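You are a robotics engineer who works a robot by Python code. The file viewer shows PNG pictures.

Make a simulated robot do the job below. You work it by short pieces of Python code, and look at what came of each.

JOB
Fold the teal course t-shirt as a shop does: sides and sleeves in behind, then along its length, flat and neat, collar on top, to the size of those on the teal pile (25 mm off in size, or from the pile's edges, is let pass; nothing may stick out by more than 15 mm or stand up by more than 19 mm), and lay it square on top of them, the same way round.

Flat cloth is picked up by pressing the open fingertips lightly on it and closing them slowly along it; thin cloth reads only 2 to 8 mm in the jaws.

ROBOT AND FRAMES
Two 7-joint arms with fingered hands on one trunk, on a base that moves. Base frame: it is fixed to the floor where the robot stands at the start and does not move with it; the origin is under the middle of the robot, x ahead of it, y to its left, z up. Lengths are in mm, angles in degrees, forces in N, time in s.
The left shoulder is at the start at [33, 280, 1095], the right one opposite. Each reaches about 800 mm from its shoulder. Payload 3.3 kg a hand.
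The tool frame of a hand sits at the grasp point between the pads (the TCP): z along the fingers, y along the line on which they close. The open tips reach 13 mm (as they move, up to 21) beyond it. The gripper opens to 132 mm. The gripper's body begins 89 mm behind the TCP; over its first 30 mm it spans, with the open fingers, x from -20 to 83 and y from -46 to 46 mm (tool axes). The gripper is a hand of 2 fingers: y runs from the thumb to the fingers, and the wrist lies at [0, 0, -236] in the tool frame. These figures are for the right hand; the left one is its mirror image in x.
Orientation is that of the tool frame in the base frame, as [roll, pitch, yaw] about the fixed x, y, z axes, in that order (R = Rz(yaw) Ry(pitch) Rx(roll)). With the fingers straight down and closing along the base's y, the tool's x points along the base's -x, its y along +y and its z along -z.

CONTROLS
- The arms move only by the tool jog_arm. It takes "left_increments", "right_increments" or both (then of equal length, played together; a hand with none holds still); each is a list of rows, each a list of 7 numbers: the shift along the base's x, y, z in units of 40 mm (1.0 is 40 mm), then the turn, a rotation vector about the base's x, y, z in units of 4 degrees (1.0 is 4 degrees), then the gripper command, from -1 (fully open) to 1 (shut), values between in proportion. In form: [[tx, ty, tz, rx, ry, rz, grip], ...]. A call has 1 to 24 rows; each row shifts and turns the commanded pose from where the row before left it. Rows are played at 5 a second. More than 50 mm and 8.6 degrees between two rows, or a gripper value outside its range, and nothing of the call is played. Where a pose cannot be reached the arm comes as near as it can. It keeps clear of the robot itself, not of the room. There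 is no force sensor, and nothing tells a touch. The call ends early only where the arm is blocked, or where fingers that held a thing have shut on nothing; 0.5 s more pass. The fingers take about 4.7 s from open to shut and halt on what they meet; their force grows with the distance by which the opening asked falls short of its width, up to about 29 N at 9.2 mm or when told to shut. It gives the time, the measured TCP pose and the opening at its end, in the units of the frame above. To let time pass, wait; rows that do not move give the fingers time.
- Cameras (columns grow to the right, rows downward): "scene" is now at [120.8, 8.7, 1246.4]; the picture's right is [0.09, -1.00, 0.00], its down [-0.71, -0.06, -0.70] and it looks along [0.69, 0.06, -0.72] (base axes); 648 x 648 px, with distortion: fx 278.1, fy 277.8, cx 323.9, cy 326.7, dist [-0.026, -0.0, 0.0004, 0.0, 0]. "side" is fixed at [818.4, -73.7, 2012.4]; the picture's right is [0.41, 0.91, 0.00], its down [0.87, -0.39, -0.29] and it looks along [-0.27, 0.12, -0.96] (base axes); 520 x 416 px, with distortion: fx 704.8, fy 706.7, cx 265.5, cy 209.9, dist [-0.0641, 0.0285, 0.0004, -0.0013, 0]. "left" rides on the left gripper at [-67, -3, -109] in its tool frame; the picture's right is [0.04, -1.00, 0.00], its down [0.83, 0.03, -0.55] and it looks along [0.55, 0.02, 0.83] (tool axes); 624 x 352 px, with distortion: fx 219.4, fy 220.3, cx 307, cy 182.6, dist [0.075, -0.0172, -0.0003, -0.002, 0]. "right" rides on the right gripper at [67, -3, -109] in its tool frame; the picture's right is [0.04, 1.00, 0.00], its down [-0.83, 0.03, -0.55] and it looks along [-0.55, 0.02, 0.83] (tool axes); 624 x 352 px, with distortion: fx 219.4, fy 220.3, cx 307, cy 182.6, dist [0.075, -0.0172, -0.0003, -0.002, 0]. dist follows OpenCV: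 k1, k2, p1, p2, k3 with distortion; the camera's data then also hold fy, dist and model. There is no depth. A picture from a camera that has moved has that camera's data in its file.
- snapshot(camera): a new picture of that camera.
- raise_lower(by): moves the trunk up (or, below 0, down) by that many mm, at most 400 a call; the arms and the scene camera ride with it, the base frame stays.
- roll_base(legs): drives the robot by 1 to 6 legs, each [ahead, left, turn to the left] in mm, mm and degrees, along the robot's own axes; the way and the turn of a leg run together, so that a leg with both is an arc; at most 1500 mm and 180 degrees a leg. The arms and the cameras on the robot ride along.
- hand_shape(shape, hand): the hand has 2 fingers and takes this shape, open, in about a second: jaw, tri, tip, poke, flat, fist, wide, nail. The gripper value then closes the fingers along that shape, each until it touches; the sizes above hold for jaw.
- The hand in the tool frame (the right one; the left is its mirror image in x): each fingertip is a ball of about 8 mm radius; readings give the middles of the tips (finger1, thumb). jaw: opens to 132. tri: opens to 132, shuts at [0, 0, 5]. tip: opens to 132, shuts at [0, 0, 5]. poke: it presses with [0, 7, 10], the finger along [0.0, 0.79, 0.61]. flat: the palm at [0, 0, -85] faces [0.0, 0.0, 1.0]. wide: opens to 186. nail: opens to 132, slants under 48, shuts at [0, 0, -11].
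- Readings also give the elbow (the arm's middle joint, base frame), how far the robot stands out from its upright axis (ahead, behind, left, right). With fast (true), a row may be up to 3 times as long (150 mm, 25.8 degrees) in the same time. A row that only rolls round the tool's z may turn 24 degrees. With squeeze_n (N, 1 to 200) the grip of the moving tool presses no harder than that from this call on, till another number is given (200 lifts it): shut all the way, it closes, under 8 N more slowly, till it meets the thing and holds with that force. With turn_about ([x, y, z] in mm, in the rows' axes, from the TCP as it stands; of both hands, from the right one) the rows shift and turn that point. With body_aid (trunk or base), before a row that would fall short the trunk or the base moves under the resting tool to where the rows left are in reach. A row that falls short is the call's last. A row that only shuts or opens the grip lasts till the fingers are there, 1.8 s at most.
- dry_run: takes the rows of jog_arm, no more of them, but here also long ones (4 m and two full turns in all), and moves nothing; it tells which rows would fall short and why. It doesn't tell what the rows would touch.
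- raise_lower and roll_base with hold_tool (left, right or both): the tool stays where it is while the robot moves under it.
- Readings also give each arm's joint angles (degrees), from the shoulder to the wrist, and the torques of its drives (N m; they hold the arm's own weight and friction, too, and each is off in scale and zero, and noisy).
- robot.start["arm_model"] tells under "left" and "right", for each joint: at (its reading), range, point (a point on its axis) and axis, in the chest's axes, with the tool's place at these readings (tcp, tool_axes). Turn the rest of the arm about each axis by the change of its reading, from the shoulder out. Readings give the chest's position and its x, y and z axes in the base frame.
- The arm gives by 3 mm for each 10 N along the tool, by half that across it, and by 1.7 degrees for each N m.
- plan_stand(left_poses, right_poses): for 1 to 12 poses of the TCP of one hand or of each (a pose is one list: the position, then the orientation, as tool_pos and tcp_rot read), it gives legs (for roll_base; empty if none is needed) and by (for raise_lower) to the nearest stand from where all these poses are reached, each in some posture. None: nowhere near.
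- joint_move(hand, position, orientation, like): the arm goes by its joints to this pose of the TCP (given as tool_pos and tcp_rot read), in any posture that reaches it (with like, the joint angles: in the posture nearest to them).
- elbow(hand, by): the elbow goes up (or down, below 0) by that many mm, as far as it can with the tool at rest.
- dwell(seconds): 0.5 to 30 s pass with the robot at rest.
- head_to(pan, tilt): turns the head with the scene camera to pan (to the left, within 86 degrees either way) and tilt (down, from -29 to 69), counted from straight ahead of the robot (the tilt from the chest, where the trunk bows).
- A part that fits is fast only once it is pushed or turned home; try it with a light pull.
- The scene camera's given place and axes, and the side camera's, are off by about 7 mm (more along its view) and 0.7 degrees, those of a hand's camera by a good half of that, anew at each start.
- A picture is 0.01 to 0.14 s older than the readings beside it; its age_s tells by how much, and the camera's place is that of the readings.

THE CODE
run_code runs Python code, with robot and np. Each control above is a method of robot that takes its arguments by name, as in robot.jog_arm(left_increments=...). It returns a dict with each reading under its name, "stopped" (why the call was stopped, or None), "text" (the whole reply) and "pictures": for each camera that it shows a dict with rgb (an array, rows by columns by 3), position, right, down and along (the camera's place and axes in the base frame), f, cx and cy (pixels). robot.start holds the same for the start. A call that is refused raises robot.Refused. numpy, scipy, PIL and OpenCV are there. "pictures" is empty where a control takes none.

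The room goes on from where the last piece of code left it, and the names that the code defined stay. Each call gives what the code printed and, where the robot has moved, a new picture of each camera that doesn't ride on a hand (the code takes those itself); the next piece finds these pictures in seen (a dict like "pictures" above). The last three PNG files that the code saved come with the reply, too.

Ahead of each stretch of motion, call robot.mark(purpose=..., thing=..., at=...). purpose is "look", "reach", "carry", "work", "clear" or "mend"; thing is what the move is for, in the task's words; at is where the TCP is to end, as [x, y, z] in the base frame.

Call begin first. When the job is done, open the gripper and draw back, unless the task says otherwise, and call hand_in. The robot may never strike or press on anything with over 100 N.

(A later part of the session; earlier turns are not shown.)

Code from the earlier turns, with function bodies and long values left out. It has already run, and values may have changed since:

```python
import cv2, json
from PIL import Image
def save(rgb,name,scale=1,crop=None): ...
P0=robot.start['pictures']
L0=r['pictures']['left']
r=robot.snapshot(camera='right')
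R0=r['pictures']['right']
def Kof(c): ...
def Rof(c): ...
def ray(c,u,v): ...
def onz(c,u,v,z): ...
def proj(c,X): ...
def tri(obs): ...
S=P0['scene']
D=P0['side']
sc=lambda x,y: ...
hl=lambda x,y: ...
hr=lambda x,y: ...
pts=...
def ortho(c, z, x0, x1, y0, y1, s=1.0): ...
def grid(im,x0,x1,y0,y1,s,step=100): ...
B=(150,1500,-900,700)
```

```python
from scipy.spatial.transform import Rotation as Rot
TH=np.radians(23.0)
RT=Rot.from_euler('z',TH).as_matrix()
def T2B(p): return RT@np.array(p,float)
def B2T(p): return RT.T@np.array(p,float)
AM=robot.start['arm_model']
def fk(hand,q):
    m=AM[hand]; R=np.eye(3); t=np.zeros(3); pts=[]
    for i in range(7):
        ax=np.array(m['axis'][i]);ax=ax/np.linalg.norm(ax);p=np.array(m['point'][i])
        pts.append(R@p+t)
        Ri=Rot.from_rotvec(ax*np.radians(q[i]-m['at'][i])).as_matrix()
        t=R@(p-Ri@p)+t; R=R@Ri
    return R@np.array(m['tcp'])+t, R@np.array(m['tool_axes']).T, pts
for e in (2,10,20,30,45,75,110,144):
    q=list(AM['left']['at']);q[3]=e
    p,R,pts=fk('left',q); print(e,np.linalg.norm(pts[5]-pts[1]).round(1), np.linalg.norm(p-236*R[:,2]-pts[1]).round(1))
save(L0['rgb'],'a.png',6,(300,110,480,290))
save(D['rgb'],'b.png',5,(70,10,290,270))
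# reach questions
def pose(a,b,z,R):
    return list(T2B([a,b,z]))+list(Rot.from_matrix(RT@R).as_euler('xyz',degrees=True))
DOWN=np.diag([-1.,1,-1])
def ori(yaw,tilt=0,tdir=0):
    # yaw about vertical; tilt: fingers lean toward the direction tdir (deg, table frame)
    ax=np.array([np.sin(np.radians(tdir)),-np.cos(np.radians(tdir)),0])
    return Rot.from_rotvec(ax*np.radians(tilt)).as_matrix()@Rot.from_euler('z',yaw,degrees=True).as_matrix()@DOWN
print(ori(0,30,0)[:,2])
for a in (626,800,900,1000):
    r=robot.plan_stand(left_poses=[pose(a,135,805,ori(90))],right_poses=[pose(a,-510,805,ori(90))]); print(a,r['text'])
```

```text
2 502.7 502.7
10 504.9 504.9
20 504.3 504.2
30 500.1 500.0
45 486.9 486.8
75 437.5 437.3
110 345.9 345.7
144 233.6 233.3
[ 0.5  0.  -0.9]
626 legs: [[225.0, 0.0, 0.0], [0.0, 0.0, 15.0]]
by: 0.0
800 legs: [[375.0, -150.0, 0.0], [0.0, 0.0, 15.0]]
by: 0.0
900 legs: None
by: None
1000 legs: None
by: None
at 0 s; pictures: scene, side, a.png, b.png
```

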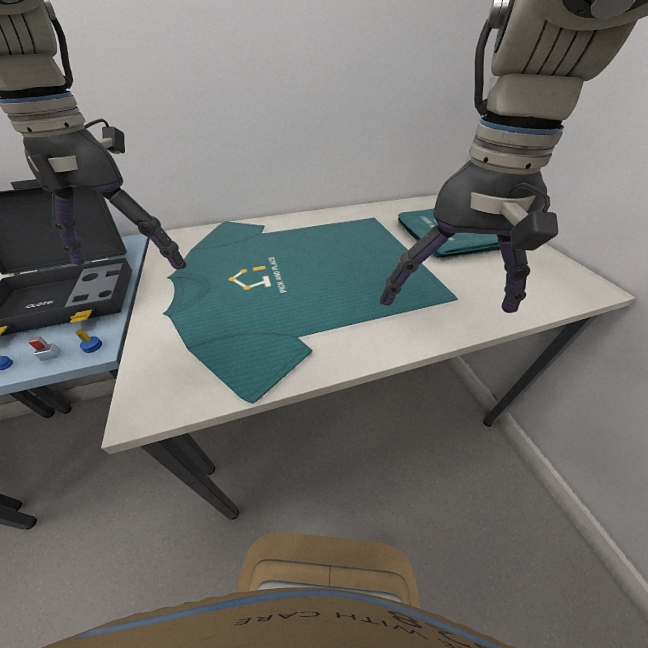

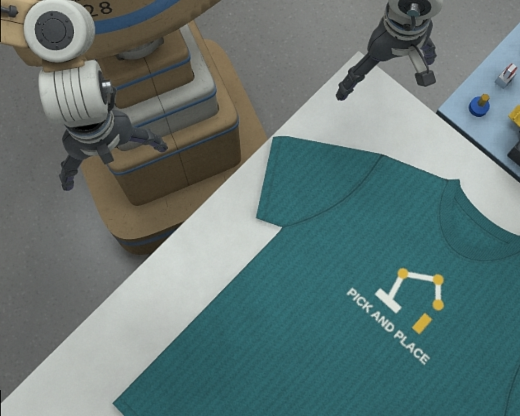

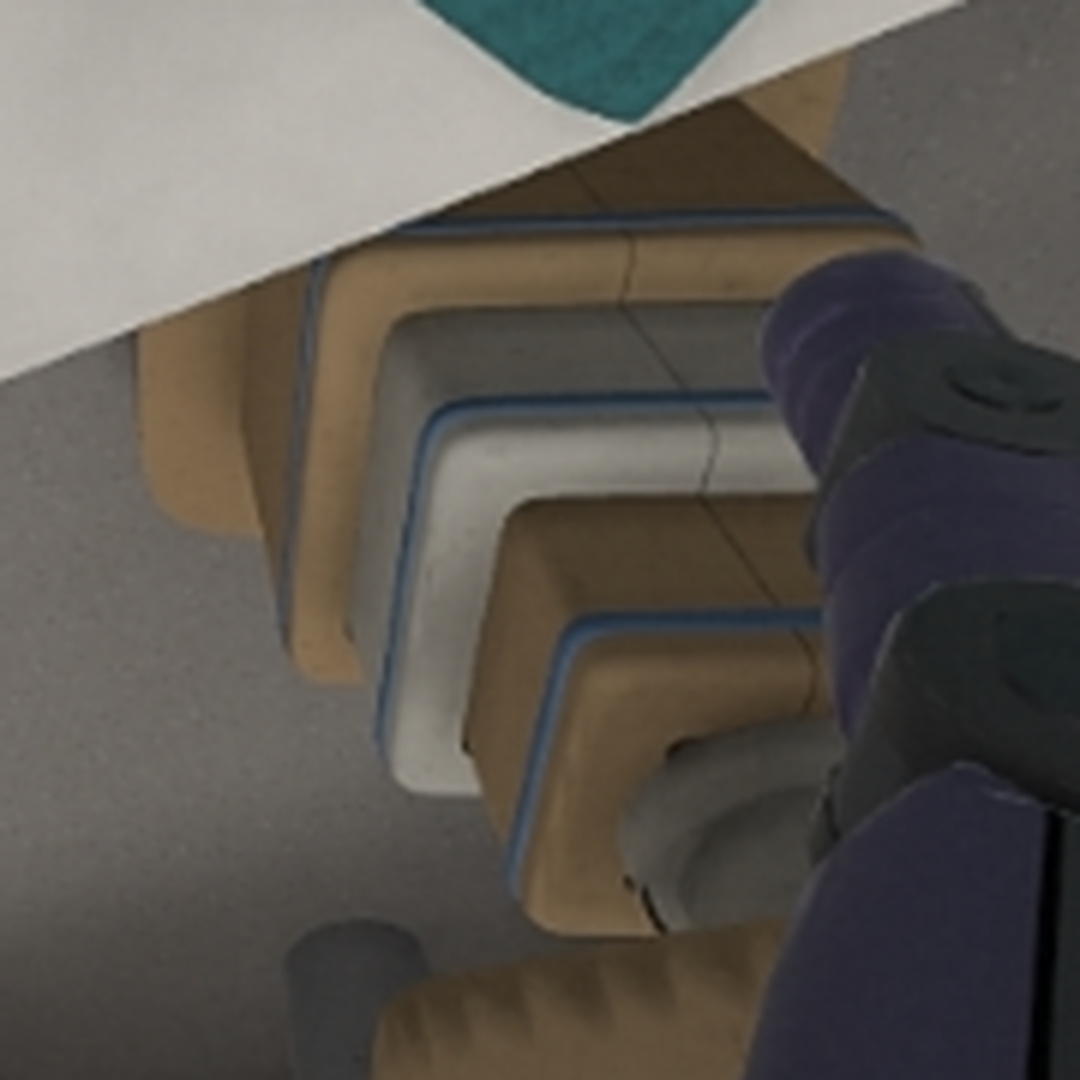

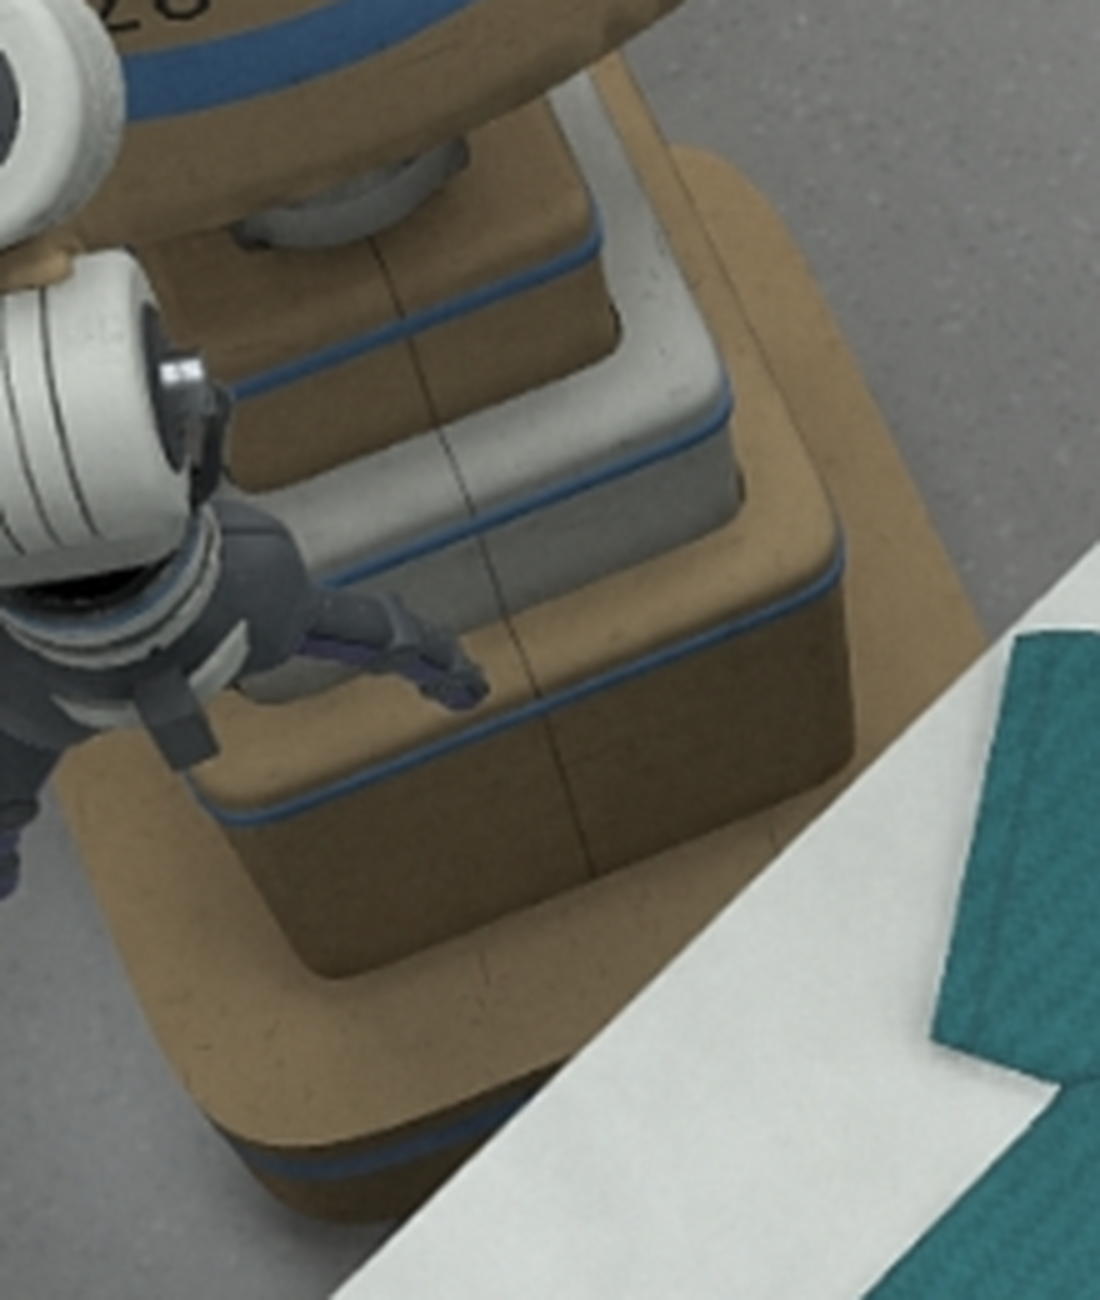

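```python
l6=lambda x,y:(L0,300+(x+.5)/6-.5,110+(y+.5)/6-.5)
d5=lambda x,y:(D,70+(x+.5)/5-.5,10+(y+.5)/5-.5)
for n,o in {'low band':[l6(620,220),d5(543,703)],'mid band':[l6(700,398),d5(480,522)],'top band':[l6(790,617),d5(407,325)],'waist':[l6(808,715),d5(372,238)]}.items():
    print(n,*tri(o))
# chest front silhouette in the scene camera
for z in (900,950,1000,1050,1100): print(z,onz(S,345,590,z), onz(D,70+420/5,10+140/5,z))
def rows_to(p0,R0_,p1,R1,n=1,g=-1):
    d=(np.array(p1)-p0)/40/n; rv=Rot.from_matrix(R1@R0_.T).as_rotvec(degrees=True)/4/n
    return [list(d)+list(rv)+[g]]*n
st=robot.start
def cur(st,h): return np.array(st[h+'_tool_pos']),Rot.from_euler('xyz',st[h+'_tcp_rot'],degrees=True).as_matrix()
for h,y in (('left',320),('right',-320)):
  p,R=cur(st,h)
  for yaw in (90,-90):
    for x,t in ((400,0),(520,0),(600,0),(650,30),(700,45)):
        r=robot.dry_run(**{h+'_increments':rows_to(p,R,[x,y,810],ori(yaw,t,0),4)})
        print(h,yaw,x,t,r['text'][:400].replace('\n',' | '))
```

```text
low band [160.8  -7.8 448.7] [1.4, 1.4]
mid band [124.7  -6.8 582.2] [0.7, 0.7]
top band [ 84.9  -6.8 700.1] [0.7, 0.7]
waist [ 58.6  -6.7 732.2] [1.9, 1.9]
900 [123.  -10.6 900. ] [131.1  14.1 900. ]
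950 [122.7  -7.9 950. ] [162.   10.1 950. ]
1000 [ 122.4   -5.1 1000. ] [ 192.9    6.2 1000. ]
1050 [ 122.1   -2.3 1050. ] [ 223.7    2.2 1050. ]
1100 [ 121.7    0.5 1100. ] [ 254.6   -1.7 1100. ]
left 90 400 0 every row is in reach | left fingertips at the last pose, as now bent (base frame): [[324.0, 319.0, 806.0], [473.0, 319.0, 806.0]]
left 90 520 0 every row is in reach | left fingertips at the last pose, as now bent (base frame): [[444.0, 319.0, 806.0], [593.0, 319.0, 806.0]]
left 90 600 0 left hand would fall short: row 3, 4 (row 3: joint 3 at its end (1 is at the shoulder); short by 25.0 mm and 8.0 degrees; the last pose is in reach with the trunk moved by -50.0 mm; with body_aid the robot looks for a place from which the rows are in reach) | left fingertips at the last pose, as now bent (base frame): [[524.0, 319.0, 806.0], [673.0, 319.0, 806.0]]
left 90 650 30 every row is in reach | left fingertips at the last pose, as now bent (base frame): [[587.0, 319.0, 770.0], [716.0, 319.0, 844.0]]
left 90 700 45 every row is in reach | left fingertips at the last pose, as now bent (base frame): [[650.0, 319.0, 755.0], [755.0, 319.0, 861.0]]
left -90 400 0 left hand would fall short: row 3, 4 (row 3: joint 3, 7 at its end (1 is at the shoulder); short by 23.0 mm and 10.0 degrees; another posture of the arm reaches the last pose; with body_aid the robot looks for a place from which the rows are in reach) | left fingertips at the last pose, as now bent (base frame): [[472.0, 319.0, 806.0], [323.0, 319.0, 806.0]]
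left -90 520 0 left hand would fall short: row 3, 4 (row 3: joint 3, 7 at its end (1 is at the shoulder); short by 59.0 mm and 21.0 degrees; another posture of the arm reaches the last pose; with body_aid the robot looks for a place from which the rows are in reach) | left fingertips at the last pose, as now bent (base frame): [[592.0, 319.0, 806.0], [443.0, 319.0, 806.0]]
left -90 600 0 left hand would fall short: row 2, 3, 4 (row 2: joint 3, 7 at its end (1 is at the shoulder); short by 25.0 mm and 8.0 degrees; the last pose is in reach with the trunk moved by -50.0 mm; with body_aid the robot looks for a place from which the rows are in reach) | left fingertips at the last pose, as now bent (base frame): [[672.0, 319.0, 806.0], [523.0, 319.0, 806.0]]
left -90 650 30 left hand would fall short: row 3, 4 (row 3: joint 3, 7 at its end (1 is at the shoulder); short by 46.0 mm and 13.0 degrees; another posture of the arm reaches the last pose; with body_aid the robot looks for a place from which the rows are in reach) | left fingertips at the last pose, as now bent (base frame): [[715.0, 319.0, 844.0], [586.0, 319.0, 769.0]]
left -90 700 45 left hand would fall short: row 3, 4 (row 3: joint 3, 7 at its end (1 is at the shoulder); short by 36.0 mm and 10.0 degrees; another posture of the arm reaches the last pose; with body_aid the robot looks for a place from which the rows are in reach) | left fingertips at the last pose, as now bent (base frame): [[754.0, 319.0, 860.0], [649.0, 319.0, 755.0]]
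right 90 400 0 every row is in reach | right fingertips at the last pose, as now bent (base frame): [[325.0, -321.0, 806.0], [473.0, -321.0, 806.0]]
right 90 520 0 every row is in reach | right fingertips at the last pose, as now bent (base frame): [[445.0, -321.0, 806.0], [593.0, -321.0, 806.0]]
right 90 600 0 right hand would fall short: row 4 (row 4: joint 3 at its end (1 is at the shoulder); short by 92.0 mm and 22.0 degrees; the last pose is in reach with the trunk moved by -50.0 mm; with body_aid the robot looks for a place from which the rows are in reach) | right fingertips at the last pose, as now bent (base frame): [[525.0, -321.0, 806.0], [673.0, -321.0, 806.0]]
right 90 650 30 every row is in reach | right fingertips at the last pose, as now bent (base frame): [[587.0, -321.0, 770.0], [715.0, -321.0, 844.0]]
right 90 700 45 every row is in reach | right fingertips at the last pose, as now bent (base frame): [[650.0, -321.0, 755.0], [755.0, -321.0, 860.0]]
right -90 400 0 every row is in reach | right fingertips at the last pose, as now bent (base frame): [[473.0, -321.0, 806.0], [325.0, -321.0, 806.0]]
right -90 520 0 every row is in reach | right fingertips at the last pose, as now bent (base frame): [[593.0, -321.0, 806.0], [445.0, -321.0, 806.0]]
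right -90 600 0 right hand would fall short: row 4 (row 4: joint 3 at its end (1 is at the shoulder); short by 92.0 mm and 22.0 degrees; the last pose is in reach with the trunk moved by -50.0 mm; with body_aid the robot looks for a place from which the rows are in reach) | right fingertips at the last pose, as now bent (base frame): [[673.0, -321.0, 806.0], [525.0, -321.0, 806.0]]
right -90 650 30 every row is in reach | right fingertips at the last pose, as now bent (base frame): [[715.0, -321.0, 844.0], [587.0, -321.0, 770.0]]
right -90 700 45 every row is in reach | right fingertips at the last pose, as now bent (base frame): [[754.0, -321.0, 860.0], [650.0, -321.0, 755.0]]
at 0 s; pictures: scene, side
```

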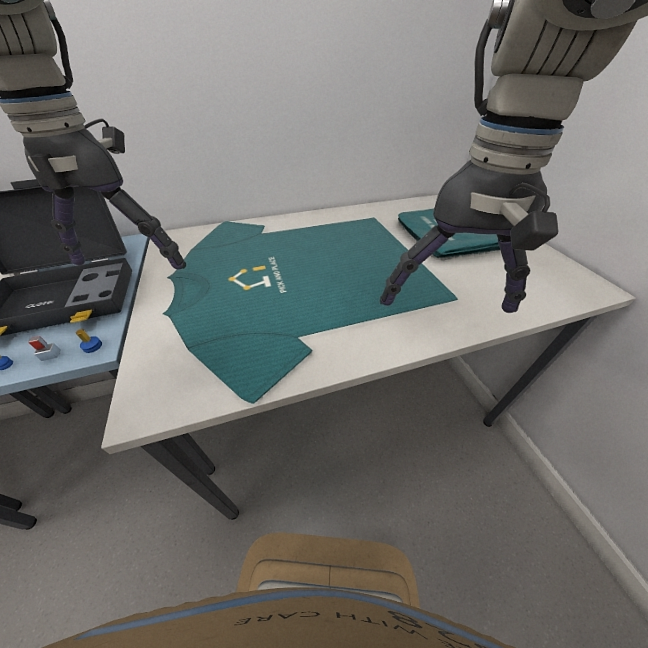

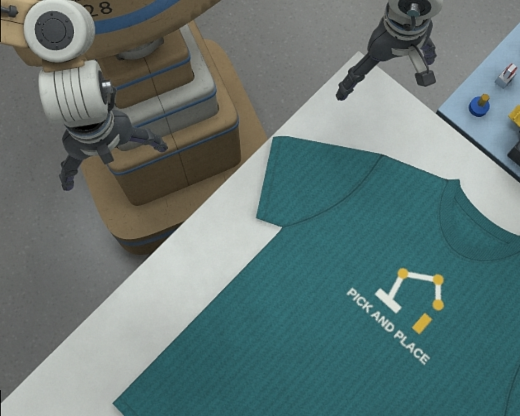

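```python
h='left';p,R=cur(st,h)
for x,t in ((530,0),(545,0),(560,0),(580,0),(630,0),(660,0),(700,0),(680,30),(720,30),(760,30),(730,45),(780,45),(830,45)):
    r=robot.dry_run(**{h+'_increments':rows_to(p,R,[x,280,810],ori(90,t,0),1)})
    print(h,x,t,r['text'].split('\n')[0][:330])
h='right';p,R=cur(st,h)
for x,t in ((530,0),(545,0),(560,0),(580,0),(630,0),(660,0),(700,0)):
    r=robot.dry_run(**{h+'_increments':rows_to(p,R,[x,-280,810],ori(90,t,0),1)})
    print(h,x,t,r['text'].split('\n')[0][:330])
```

```text
left 530 0 every row is in reach
left 545 0 every row is in reach
left 560 0 left hand would fall short: row 1 (row 1: joint 3 at its end (1 is at the shoulder); short by 13.0 mm and 4.0 degrees; another posture of the arm reaches the last pose; with body_aid the robot looks for a place from which the rows are in reach)
left 580 0 left hand would fall short: row 1 (row 1: joint 3 at its end (1 is at the shoulder); short by 57.0 mm and 18.0 degrees; another posture of the arm reaches the last pose; with body_aid the robot looks for a place from which the rows are in reach)
left 630 0 left hand would fall short: row 1 (row 1: joint 3 at its end (1 is at the shoulder); short by 152.0 mm and 44.0 degrees; no clear posture reaches the last pose from here; it does with the base 100.0 mm ahead and 0.0 to the left; it does with the tool turned by [0.0, -30.0, 0.0] degrees about the base axes; with body_aid the robo
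left 660 0 left hand would fall short: row 1 (row 1: joint 3, 5 at its end (1 is at the shoulder); short by 193.0 mm and 52.0 degrees; no clear posture reaches the last pose from here; it does with the base 200.0 mm ahead and 0.0 to the left; it does with the tool turned by [0.0, -30.0, 0.0] degrees about the base axes; with body_aid the r
left 700 0 left hand would fall short: row 1 (row 1: joint 3, 5 at its end (1 is at the shoulder); short by 255.0 mm and 63.0 degrees; no clear posture reaches the last pose from here; it does with the base 200.0 mm ahead and 0.0 to the left; with body_aid the robot looks for a place from which the rows are in reach)
left 680 30 every row is in reach
left 720 30 left hand would fall short: row 1 (row 1: joint 3 at its end (1 is at the shoulder); short by 36.0 mm and 8.0 degrees; the last pose is in reach with the trunk moved by -50.0 mm; with body_aid the robot looks for a place from which the rows are in reach)
left 760 30 left hand would fall short: row 1 (row 1: joint 3 at its end (1 is at the shoulder); short by 112.0 mm and 25.0 degrees; no clear posture reaches the last pose from here; it does with the base 100.0 mm ahead and 0.0 to the left; with body_aid the robot looks for a place from which the rows are in reach)
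left 730 45 every row is in reach
left 780 45 left hand would fall short: row 1 (row 1: joint 3 at its end (1 is at the shoulder); short by 47.0 mm and 10.0 degrees; the last pose is in reach with the trunk moved by -150.0 mm; with body_aid the robot looks for a place from which the rows are in reach)
left 830 45 left hand would fall short: row 1 (row 1: joint 3 at its end (1 is at the shoulder); short by 131.0 mm and 28.0 degrees; no clear posture reaches the last pose from here; it does with the base 100.0 mm ahead and 0.0 to the left and the trunk moved by -150.0; with body_aid the robot looks for a place from which the rows are in re
right 530 0 every row is in reach
right 545 0 every row is in reach
right 560 0 right hand would fall short: row 1 (row 1: joint 3 at its end (1 is at the shoulder); short by 11.0 mm and 3.0 degrees; another posture of the arm reaches the last pose; with body_aid the robot looks for a place from which the rows are in reach)
right 580 0 right hand would fall short: row 1 (row 1: joint 3 at its end (1 is at the shoulder); short by 51.0 mm and 13.0 degrees; another posture of the arm reaches the last pose; with body_aid the robot looks for a place from which the rows are in reach)
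right 630 0 right hand would fall short: row 1 (row 1: joint 3 at its end (1 is at the shoulder); short by 134.0 mm and 32.0 degrees; no clear posture reaches the last pose from here; it does with the base 100.0 mm ahead and 0.0 to the left; it does with the tool turned by [0.0, -30.0, 0.0] degrees about the base axes; with body_aid the rob
right 660 0 right hand would fall short: row 1 (row 1: joint 3 at its end (1 is at the shoulder); short by 182.0 mm and 42.0 degrees; no clear posture reaches the last pose from here; it does with the base 200.0 mm ahead and 0.0 to the left; it does with the tool turned by [0.0, -30.0, 0.0] degrees about the base axes; with body_aid the rob
right 700 0 right hand would fall short: row 1 (row 1: joint 3 at its end (1 is at the shoulder); short by 235.0 mm and 51.0 degrees; no clear posture reaches the last pose from here; it does with the base 200.0 mm ahead and 0.0 to the left; with body_aid the robot looks for a place from which the rows are in reach)
at 0 s; pictures: scene, side
```

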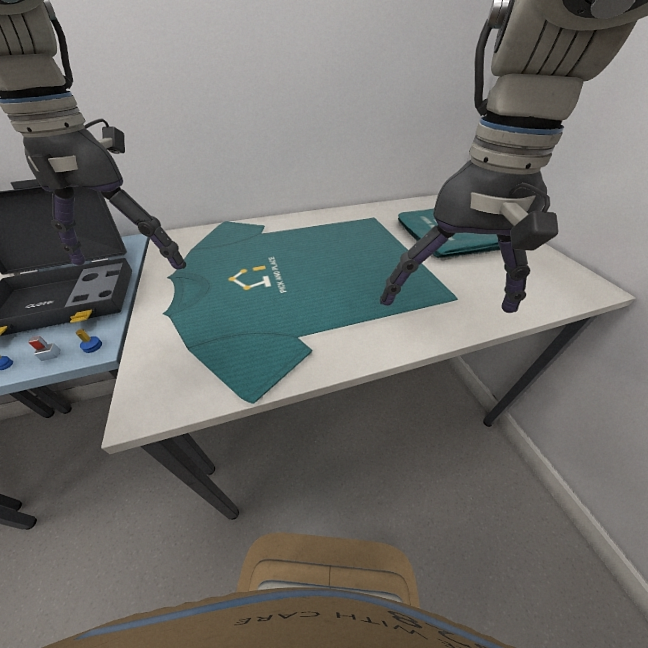

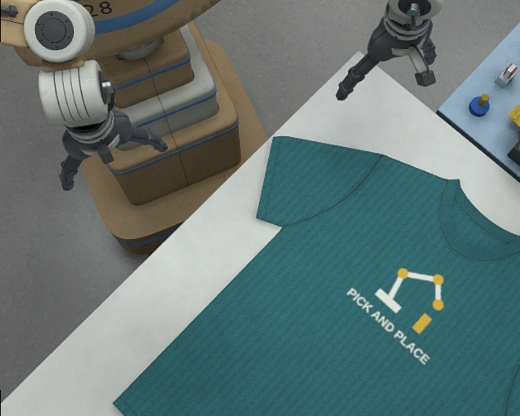

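```python
def chain(p,R,wps,g=-1):
    rows=[]
    for p1,R1,n in wps:
        rows+=rows_to(p,R,p1,R1,n,g); p=np.array(p1,float);R=R1
    return rows
def dr(st,wl,wr):
    kw={}
    if wl: kw['left_increments']=chain(*cur(st,'left'),wl)
    if wr: kw['right_increments']=chain(*cur(st,'right'),wr)
    t=robot.dry_run(**kw)['text']
    return ' | '.join(l[:260] for l in t.split('\n') if 'fingertips' not in l)
for H in (0,100,200,300):
  for tt in (0,20,40):
    w=lambda y:[([470,y,805-H],ori(90),2),([440,y,1000-H],ori(90,tt/3),2),([350,y,1200-H],ori(90,tt*2/3),2),([250,y,1340-H],ori(90,tt),2),([400,y,1240-H],ori(90,tt),2),([550,y,1060-H],ori(90,30),2),([620,y,950-H],ori(90,40),2)]
    print(H,tt,dr(st,w(322),w(-322)))
```

```text
0 0 left hand would fall short: row 5, 6, 7, 8, 9, 10, 11 (row 5: joint 3, 5 at its end (1 is at the shoulder); short by 14.0 mm and 0.0 degrees; another posture of the arm reaches the last pose; with body_aid the robot looks for a place from which the rows are in | right hand would fall short: row 5, 6, 7, 8, 9, 10, 11 (row 5: joint 3, 5 at its end (1 is at the shoulder); short by 19.0 mm and 0.0 degrees; another posture of the arm reaches the last pose; with body_aid the robot looks for a place from which the rows are i
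0 20 left hand would fall short: row 6, 7, 8, 9, 10 (row 6: joint 1, 5 at its end (1 is at the shoulder); short by 69.0 mm and 2.0 degrees; another posture of the arm reaches the last pose; with body_aid the robot looks for a place from which the rows are in reach) | right hand would fall short: row 6, 7, 8, 9, 10 (row 6: joint 1, 5 at its end (1 is at the shoulder); short by 70.0 mm and 2.0 degrees; another posture of the arm reaches the last pose; with body_aid the robot looks for a place from which the rows are in reach
0 40 left hand would fall short: row 6, 7, 8, 9, 10, 11 (row 6: joint 1, 5 at its end (1 is at the shoulder); short by 80.0 mm and 4.0 degrees; another posture of the arm reaches the last pose; with body_aid the robot looks for a place from which the rows are in re | right hand would fall short: row 6, 7, 8, 9, 10, 11 (row 6: joint 1, 5 at its end (1 is at the shoulder); short by 80.0 mm and 4.0 degrees; another posture of the arm reaches the last pose; with body_aid the robot looks for a place from which the rows are in r
100 0 left hand would fall short: row 7, 8, 9, 10, 11 (row 7: joint 1, 3, 5 at its end (1 is at the shoulder); short by 72.0 mm and 0.0 degrees; another posture of the arm reaches the last pose; with body_aid the robot looks for a place from which the rows are in re | right hand would fall short: row 7, 8, 9, 10, 11 (row 7: joint 1, 3, 5 at its end (1 is at the shoulder); short by 73.0 mm and 0.0 degrees; another posture of the arm reaches the last pose; with body_aid the robot looks for a place from which the rows are in r
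100 20 left hand would fall short: row 7, 8, 9, 10 (row 7: joint 1, 5 at its end (1 is at the shoulder); short by 88.0 mm and 4.0 degrees; another posture of the arm reaches the last pose; with body_aid the robot looks for a place from which the rows are in reach) | right hand would fall short: row 6, 7, 8, 9, 10 (row 6: joint 1, 5 at its end (1 is at the shoulder); short by 4.0 mm and 0.0 degrees; another posture of the arm reaches the last pose; with body_aid the robot looks for a place from which the rows are in reach)
100 40 left hand would fall short: row 6, 7, 8, 9, 10 (row 6: joint 1, 5 at its end (1 is at the shoulder); short by 9.0 mm and 0.0 degrees; another posture of the arm reaches the last pose; with body_aid the robot looks for a place from which the rows are in reach) | right hand would fall short: row 6, 7, 8, 9, 10 (row 6: joint 1, 5 at its end (1 is at the shoulder); short by 10.0 mm and 1.0 degrees; another posture of the arm reaches the last pose; with body_aid the robot looks for a place from which the rows are in reach
200 0 left hand would fall short: row 7, 8, 9 (row 7: joint 1, 5 at its end (1 is at the shoulder); short by 3.0 mm and 0.0 degrees; another posture of the arm reaches the last pose; with body_aid the robot looks for a place from which the rows are in reach) | right hand would fall short: row 7, 8, 9 (row 7: joint 1, 5 at its end (1 is at the shoulder); short by 4.0 mm and 0.0 degrees; another posture of the arm reaches the last pose; with body_aid the robot looks for a place from which the rows are in reach)
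200 20 left hand would fall short: row 7, 8, 9 (row 7: joint 1, 5 at its end (1 is at the shoulder); short by 17.0 mm and 1.0 degrees; another posture of the arm reaches the last pose; with body_aid the robot looks for a place from which the rows are in reach) | right hand would fall short: row 7, 8, 9 (row 7: joint 1, 5 at its end (1 is at the shoulder); short by 18.0 mm and 1.0 degrees; another posture of the arm reaches the last pose; with body_aid the robot looks for a place from which the rows are in reach)
200 40 left hand would fall short: row 7, 8, 9 (row 7: joint 1, 4 at its end (1 is at the shoulder); short by 51.0 mm and 4.0 degrees; another posture of the arm reaches the last pose; with body_aid the robot looks for a place from which the rows are in reach) | right hand would fall short: row 7, 8, 9 (row 7: joint 1, 4 at its end (1 is at the shoulder); short by 50.0 mm and 4.0 degrees; another posture of the arm reaches the last pose; with body_aid the robot looks for a place from which the rows are in reach)
300 0 left hand would fall short: row 2, 8 (row 2: joint 3 at its end (1 is at the shoulder); short by 12.0 mm and 2.0 degrees; another posture of the arm reaches the last pose; with body_aid the robot looks for a place from which the rows are in reach) | right hand would fall short: row 2, 8 (row 2: joint 3 at its end (1 is at the shoulder); short by 13.0 mm and 2.0 degrees; another posture of the arm reaches the last pose; with body_aid the robot looks for a place from which the rows are in reach)
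300 20 left hand would fall short: row 2, 7, 8, 9 (row 2: joint 3 at its end (1 is at the shoulder); short by 12.0 mm and 2.0 degrees; another posture of the arm reaches the last pose; with body_aid the robot looks for a place from which the rows are in reach) | right hand would fall short: row 2, 7, 8, 9 (row 2: joint 3 at its end (1 is at the shoulder); short by 13.0 mm and 2.0 degrees; another posture of the arm reaches the last pose; with body_aid the robot looks for a place from which the rows are in reach)
300 40 left hand would fall short: row 2, 6, 7, 8, 9, 10 (row 2: joint 3 at its end (1 is at the shoulder); short by 12.0 mm and 2.0 degrees; another posture of the arm reaches the last pose; with body_aid the robot looks for a place from which the rows are in reach) | right hand would fall short: row 2, 6, 7, 8, 9, 10 (row 2: joint 3 at its end (1 is at the shoulder); short by 13.0 mm and 2.0 degrees; another posture of the arm reaches the last pose; with body_aid the robot looks for a place from which the rows are in reach
at 0 s; pictures: scene, side
```

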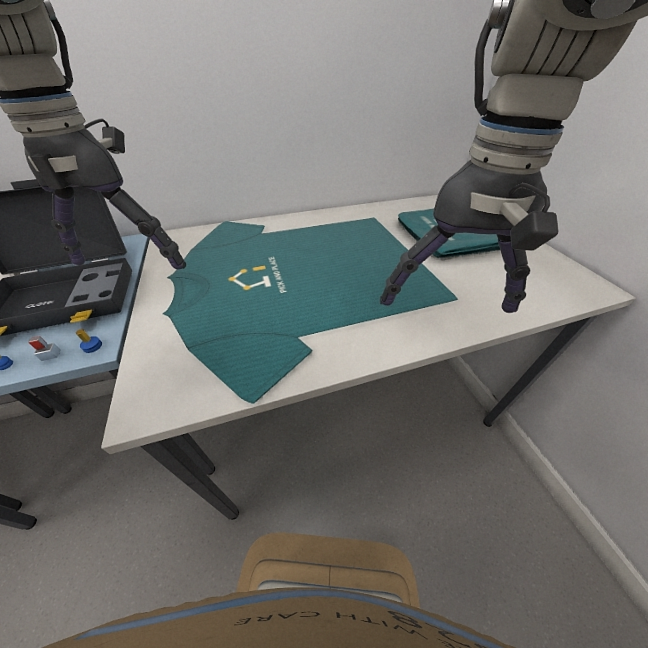

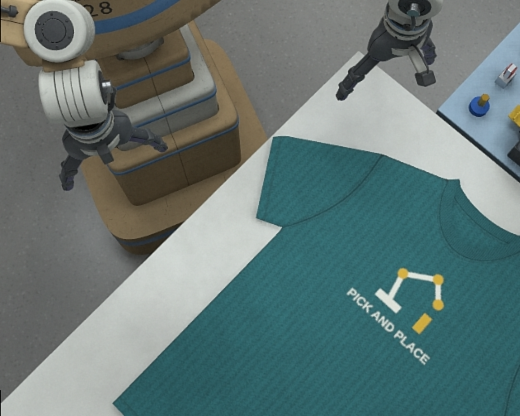

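```python
def baseT(st):
    x,y,h=st['robot x, y, heading']; p=B2T([x,y,0]); return p[0],p[1],h-np.degrees(TH)
def leg_to(st,a,b,hd):
    a0,b0,h0=baseT(st); th=np.radians(hd-h0); c,s=np.cos(np.radians(h0)),np.sin(np.radians(h0))
    d=np.array([c*(a-a0)+s*(b-b0),-s*(a-a0)+c*(b-b0)])
    if abs(th)>1e-3:
        V=np.array([[np.sin(th),-(1-np.cos(th))],[1-np.cos(th),np.sin(th)]])/th; d=np.linalg.solve(V,d)
    return [float(d[0]),float(d[1]),float(hd-h0)]
def curT(st,h):
    p,R=cur(st,h); return RT.T@p,RT.T@R
def show(st):
    print('stopped',st['stopped'],'clock',st.get('clock'),'base T',np.array(baseT(st)),'chest',B2T(st['chest position']),'travel',st['trunk travel left (down, up)'],'pitch',np.degrees(np.arcsin(-st['chest axes'][0][2])).round(1))
    for h in ('left','right'):
        p,R=curT(st,h); print(' ',h,p,'z',np.round(R[:,2]*100)/1,'y',np.round(R[:,1]*100),'gap',st[h+'_finger_gap'],'q',np.array(st[h+'_joint angles']),'elb',B2T(st[h+'_elbow']))
robot.mark(purpose='reach',thing='teal t-shirt',at=list(T2B([549,124,1047])))
lg=leg_to(st,125,-187,0);print(lg)
st=robot.roll_base(legs=[lg]);show(st)
st=robot.head_to(pan=-18,tilt=45);print(st['text'])
def camT(c):
    c=dict(c)
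    for k in ('position','right','down','along'): c[k]=RT.T@np.array(c[k],float)
    return c
def snap(n): return camT(robot.snapshot(camera=n)['pictures'][n])
S1=snap('scene');R1=snap('right');L1=snap('left')
save(S1['rgb'],'a.png',2);save(R1['rgb'],'b.png',2)
```

```text
[161.39207718636555, -159.66506489429173, 22.9]
stopped None clock 2.2 base T [ 124.5 -189.3    0. ] chest [ 144.3 -185.5 1095.1] travel [-377.0, 384.0] pitch 3.8
  left [ 555.8  125.3 1046.4] z [  -0.    0. -100.] y [  0. 100.   0.] gap 131.9 q [ 148.8   18.2 -139.4   75.4  -83.8   55.3 -143.6] elb [ 338.2  167.1 1315. ]
  right [ 519.2 -302.7 1034.9] z [  -0.   -0. -100.] y [ -0. 100.  -0.] gap 131.9 q [ 148.4    1.7 -122.    83.2  -69.7   57.4   75.7] elb [ 339.9 -450.6 1325. ]
clock: 3.5
left_tool_pos: [461.9, 332.5, 1046.7]
left_tcp_rot: [-179.9, -0.1, -157.0]
left_finger_gap: 131.9
left_shape: jaw
left_fingertips: [[-0.9, 72.6, 5.1], [-0.3, -75.1, 5.0]]
left_joint angles: [148.9, 18.2, -139.4, 75.4, -83.8, 55.3, -143.6]
left_joint torques: [7.69, -2.77, 3.75, -2.46, 0.04, -0.01, -0.03]
left_elbow: [245.0, 286.0, 1315.0]
right_tool_pos: [595.2, -75.8, 1035.1]
right_tcp_rot: [-179.8, 0.0, -156.8]
right_finger_gap: 131.9
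right_shape: jaw
right_fingertips: [[0.0, 74.2, 4.8], [-0.4, -74.3, 4.5]]
right_joint angles: [148.4, 1.7, -121.9, 83.3, -69.7, 57.4, 75.8]
right_joint torques: [11.38, 3.74, 2.21, -4.27, 0.01, -0.01, -0.05]
right_elbow: [489.0, -282.0, 1325.0]
trunk travel left (down, up): [-377.0, 384.0]
robot x, y, heading: [188.3, -125.5, 23.0]
stands out: [520.0, 280.0, 430.0, 340.0]
chest position: [204.4, -114.3, 1095.2]
chest axes: [[0.9184, 0.3902, -0.0664], [-0.3911, 0.9204, -0.0008], [0.0608, 0.0267, 0.9978]]
head pan, tilt: [-18.0, 45.0]
at 3 s; pictures: scene, side, a.png, b.png
```

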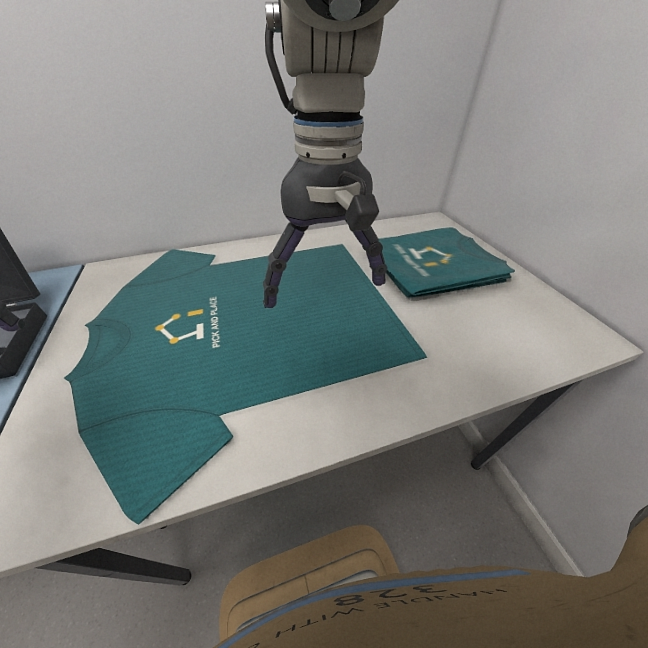

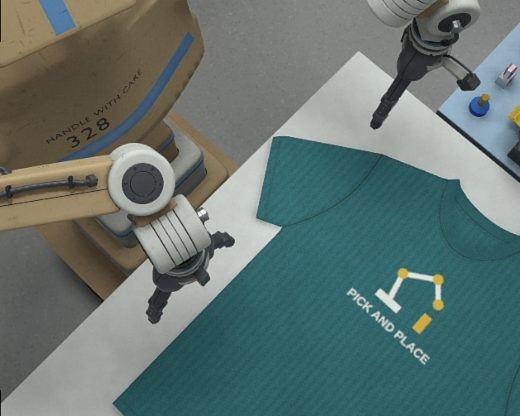

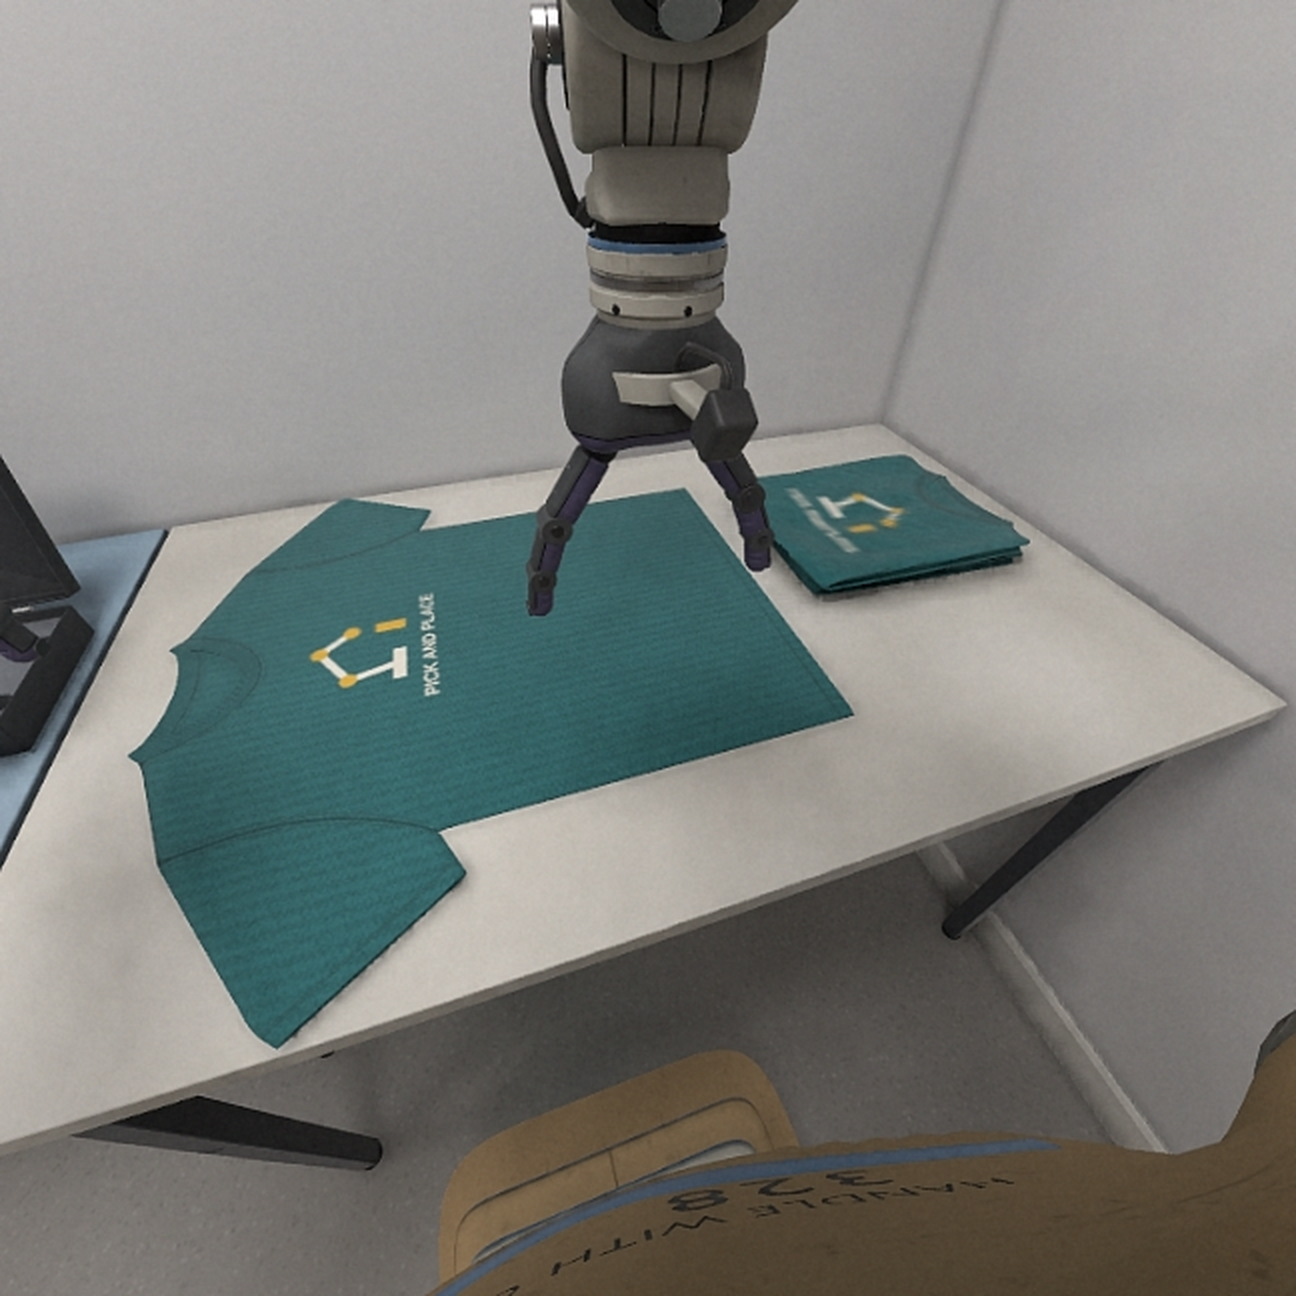

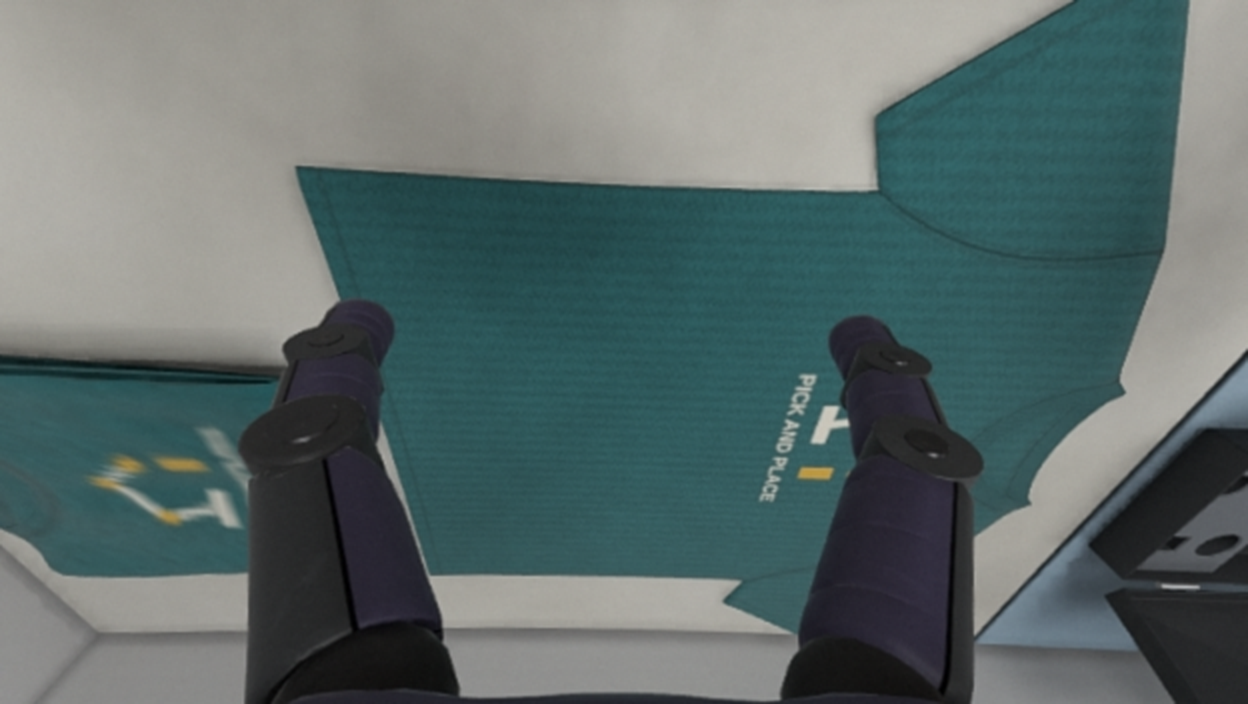

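```python
S0T,D0T,L0T,R0T=camT(S),camT(D),camT(L0),camT(R0)
def avg(n,k=8):
    cs=[snap(n) for i in range(k)]; c=dict(cs[0]); c['rgb']=np.mean([x['rgb'].astype(float) for x in cs],0).round().astype(np.uint8); return c
S1=avg('scene');R1=avg('right');L1=avg('left')
def gam(im,g=0.7): return (255*(np.asarray(im)/255.)**g).astype(np.uint8)
save(gam(S1['rgb']),'a.png',9,(365,205,530,315))
B=(350,1200,-1050,300)
save(grid(ortho(S1,798,*B,s=1.2),*B,1.2),'b.png')
save(L1['rgb'],'c.png',2)
```

```text
at 3 s; pictures: a.png, b.png, c.png
```

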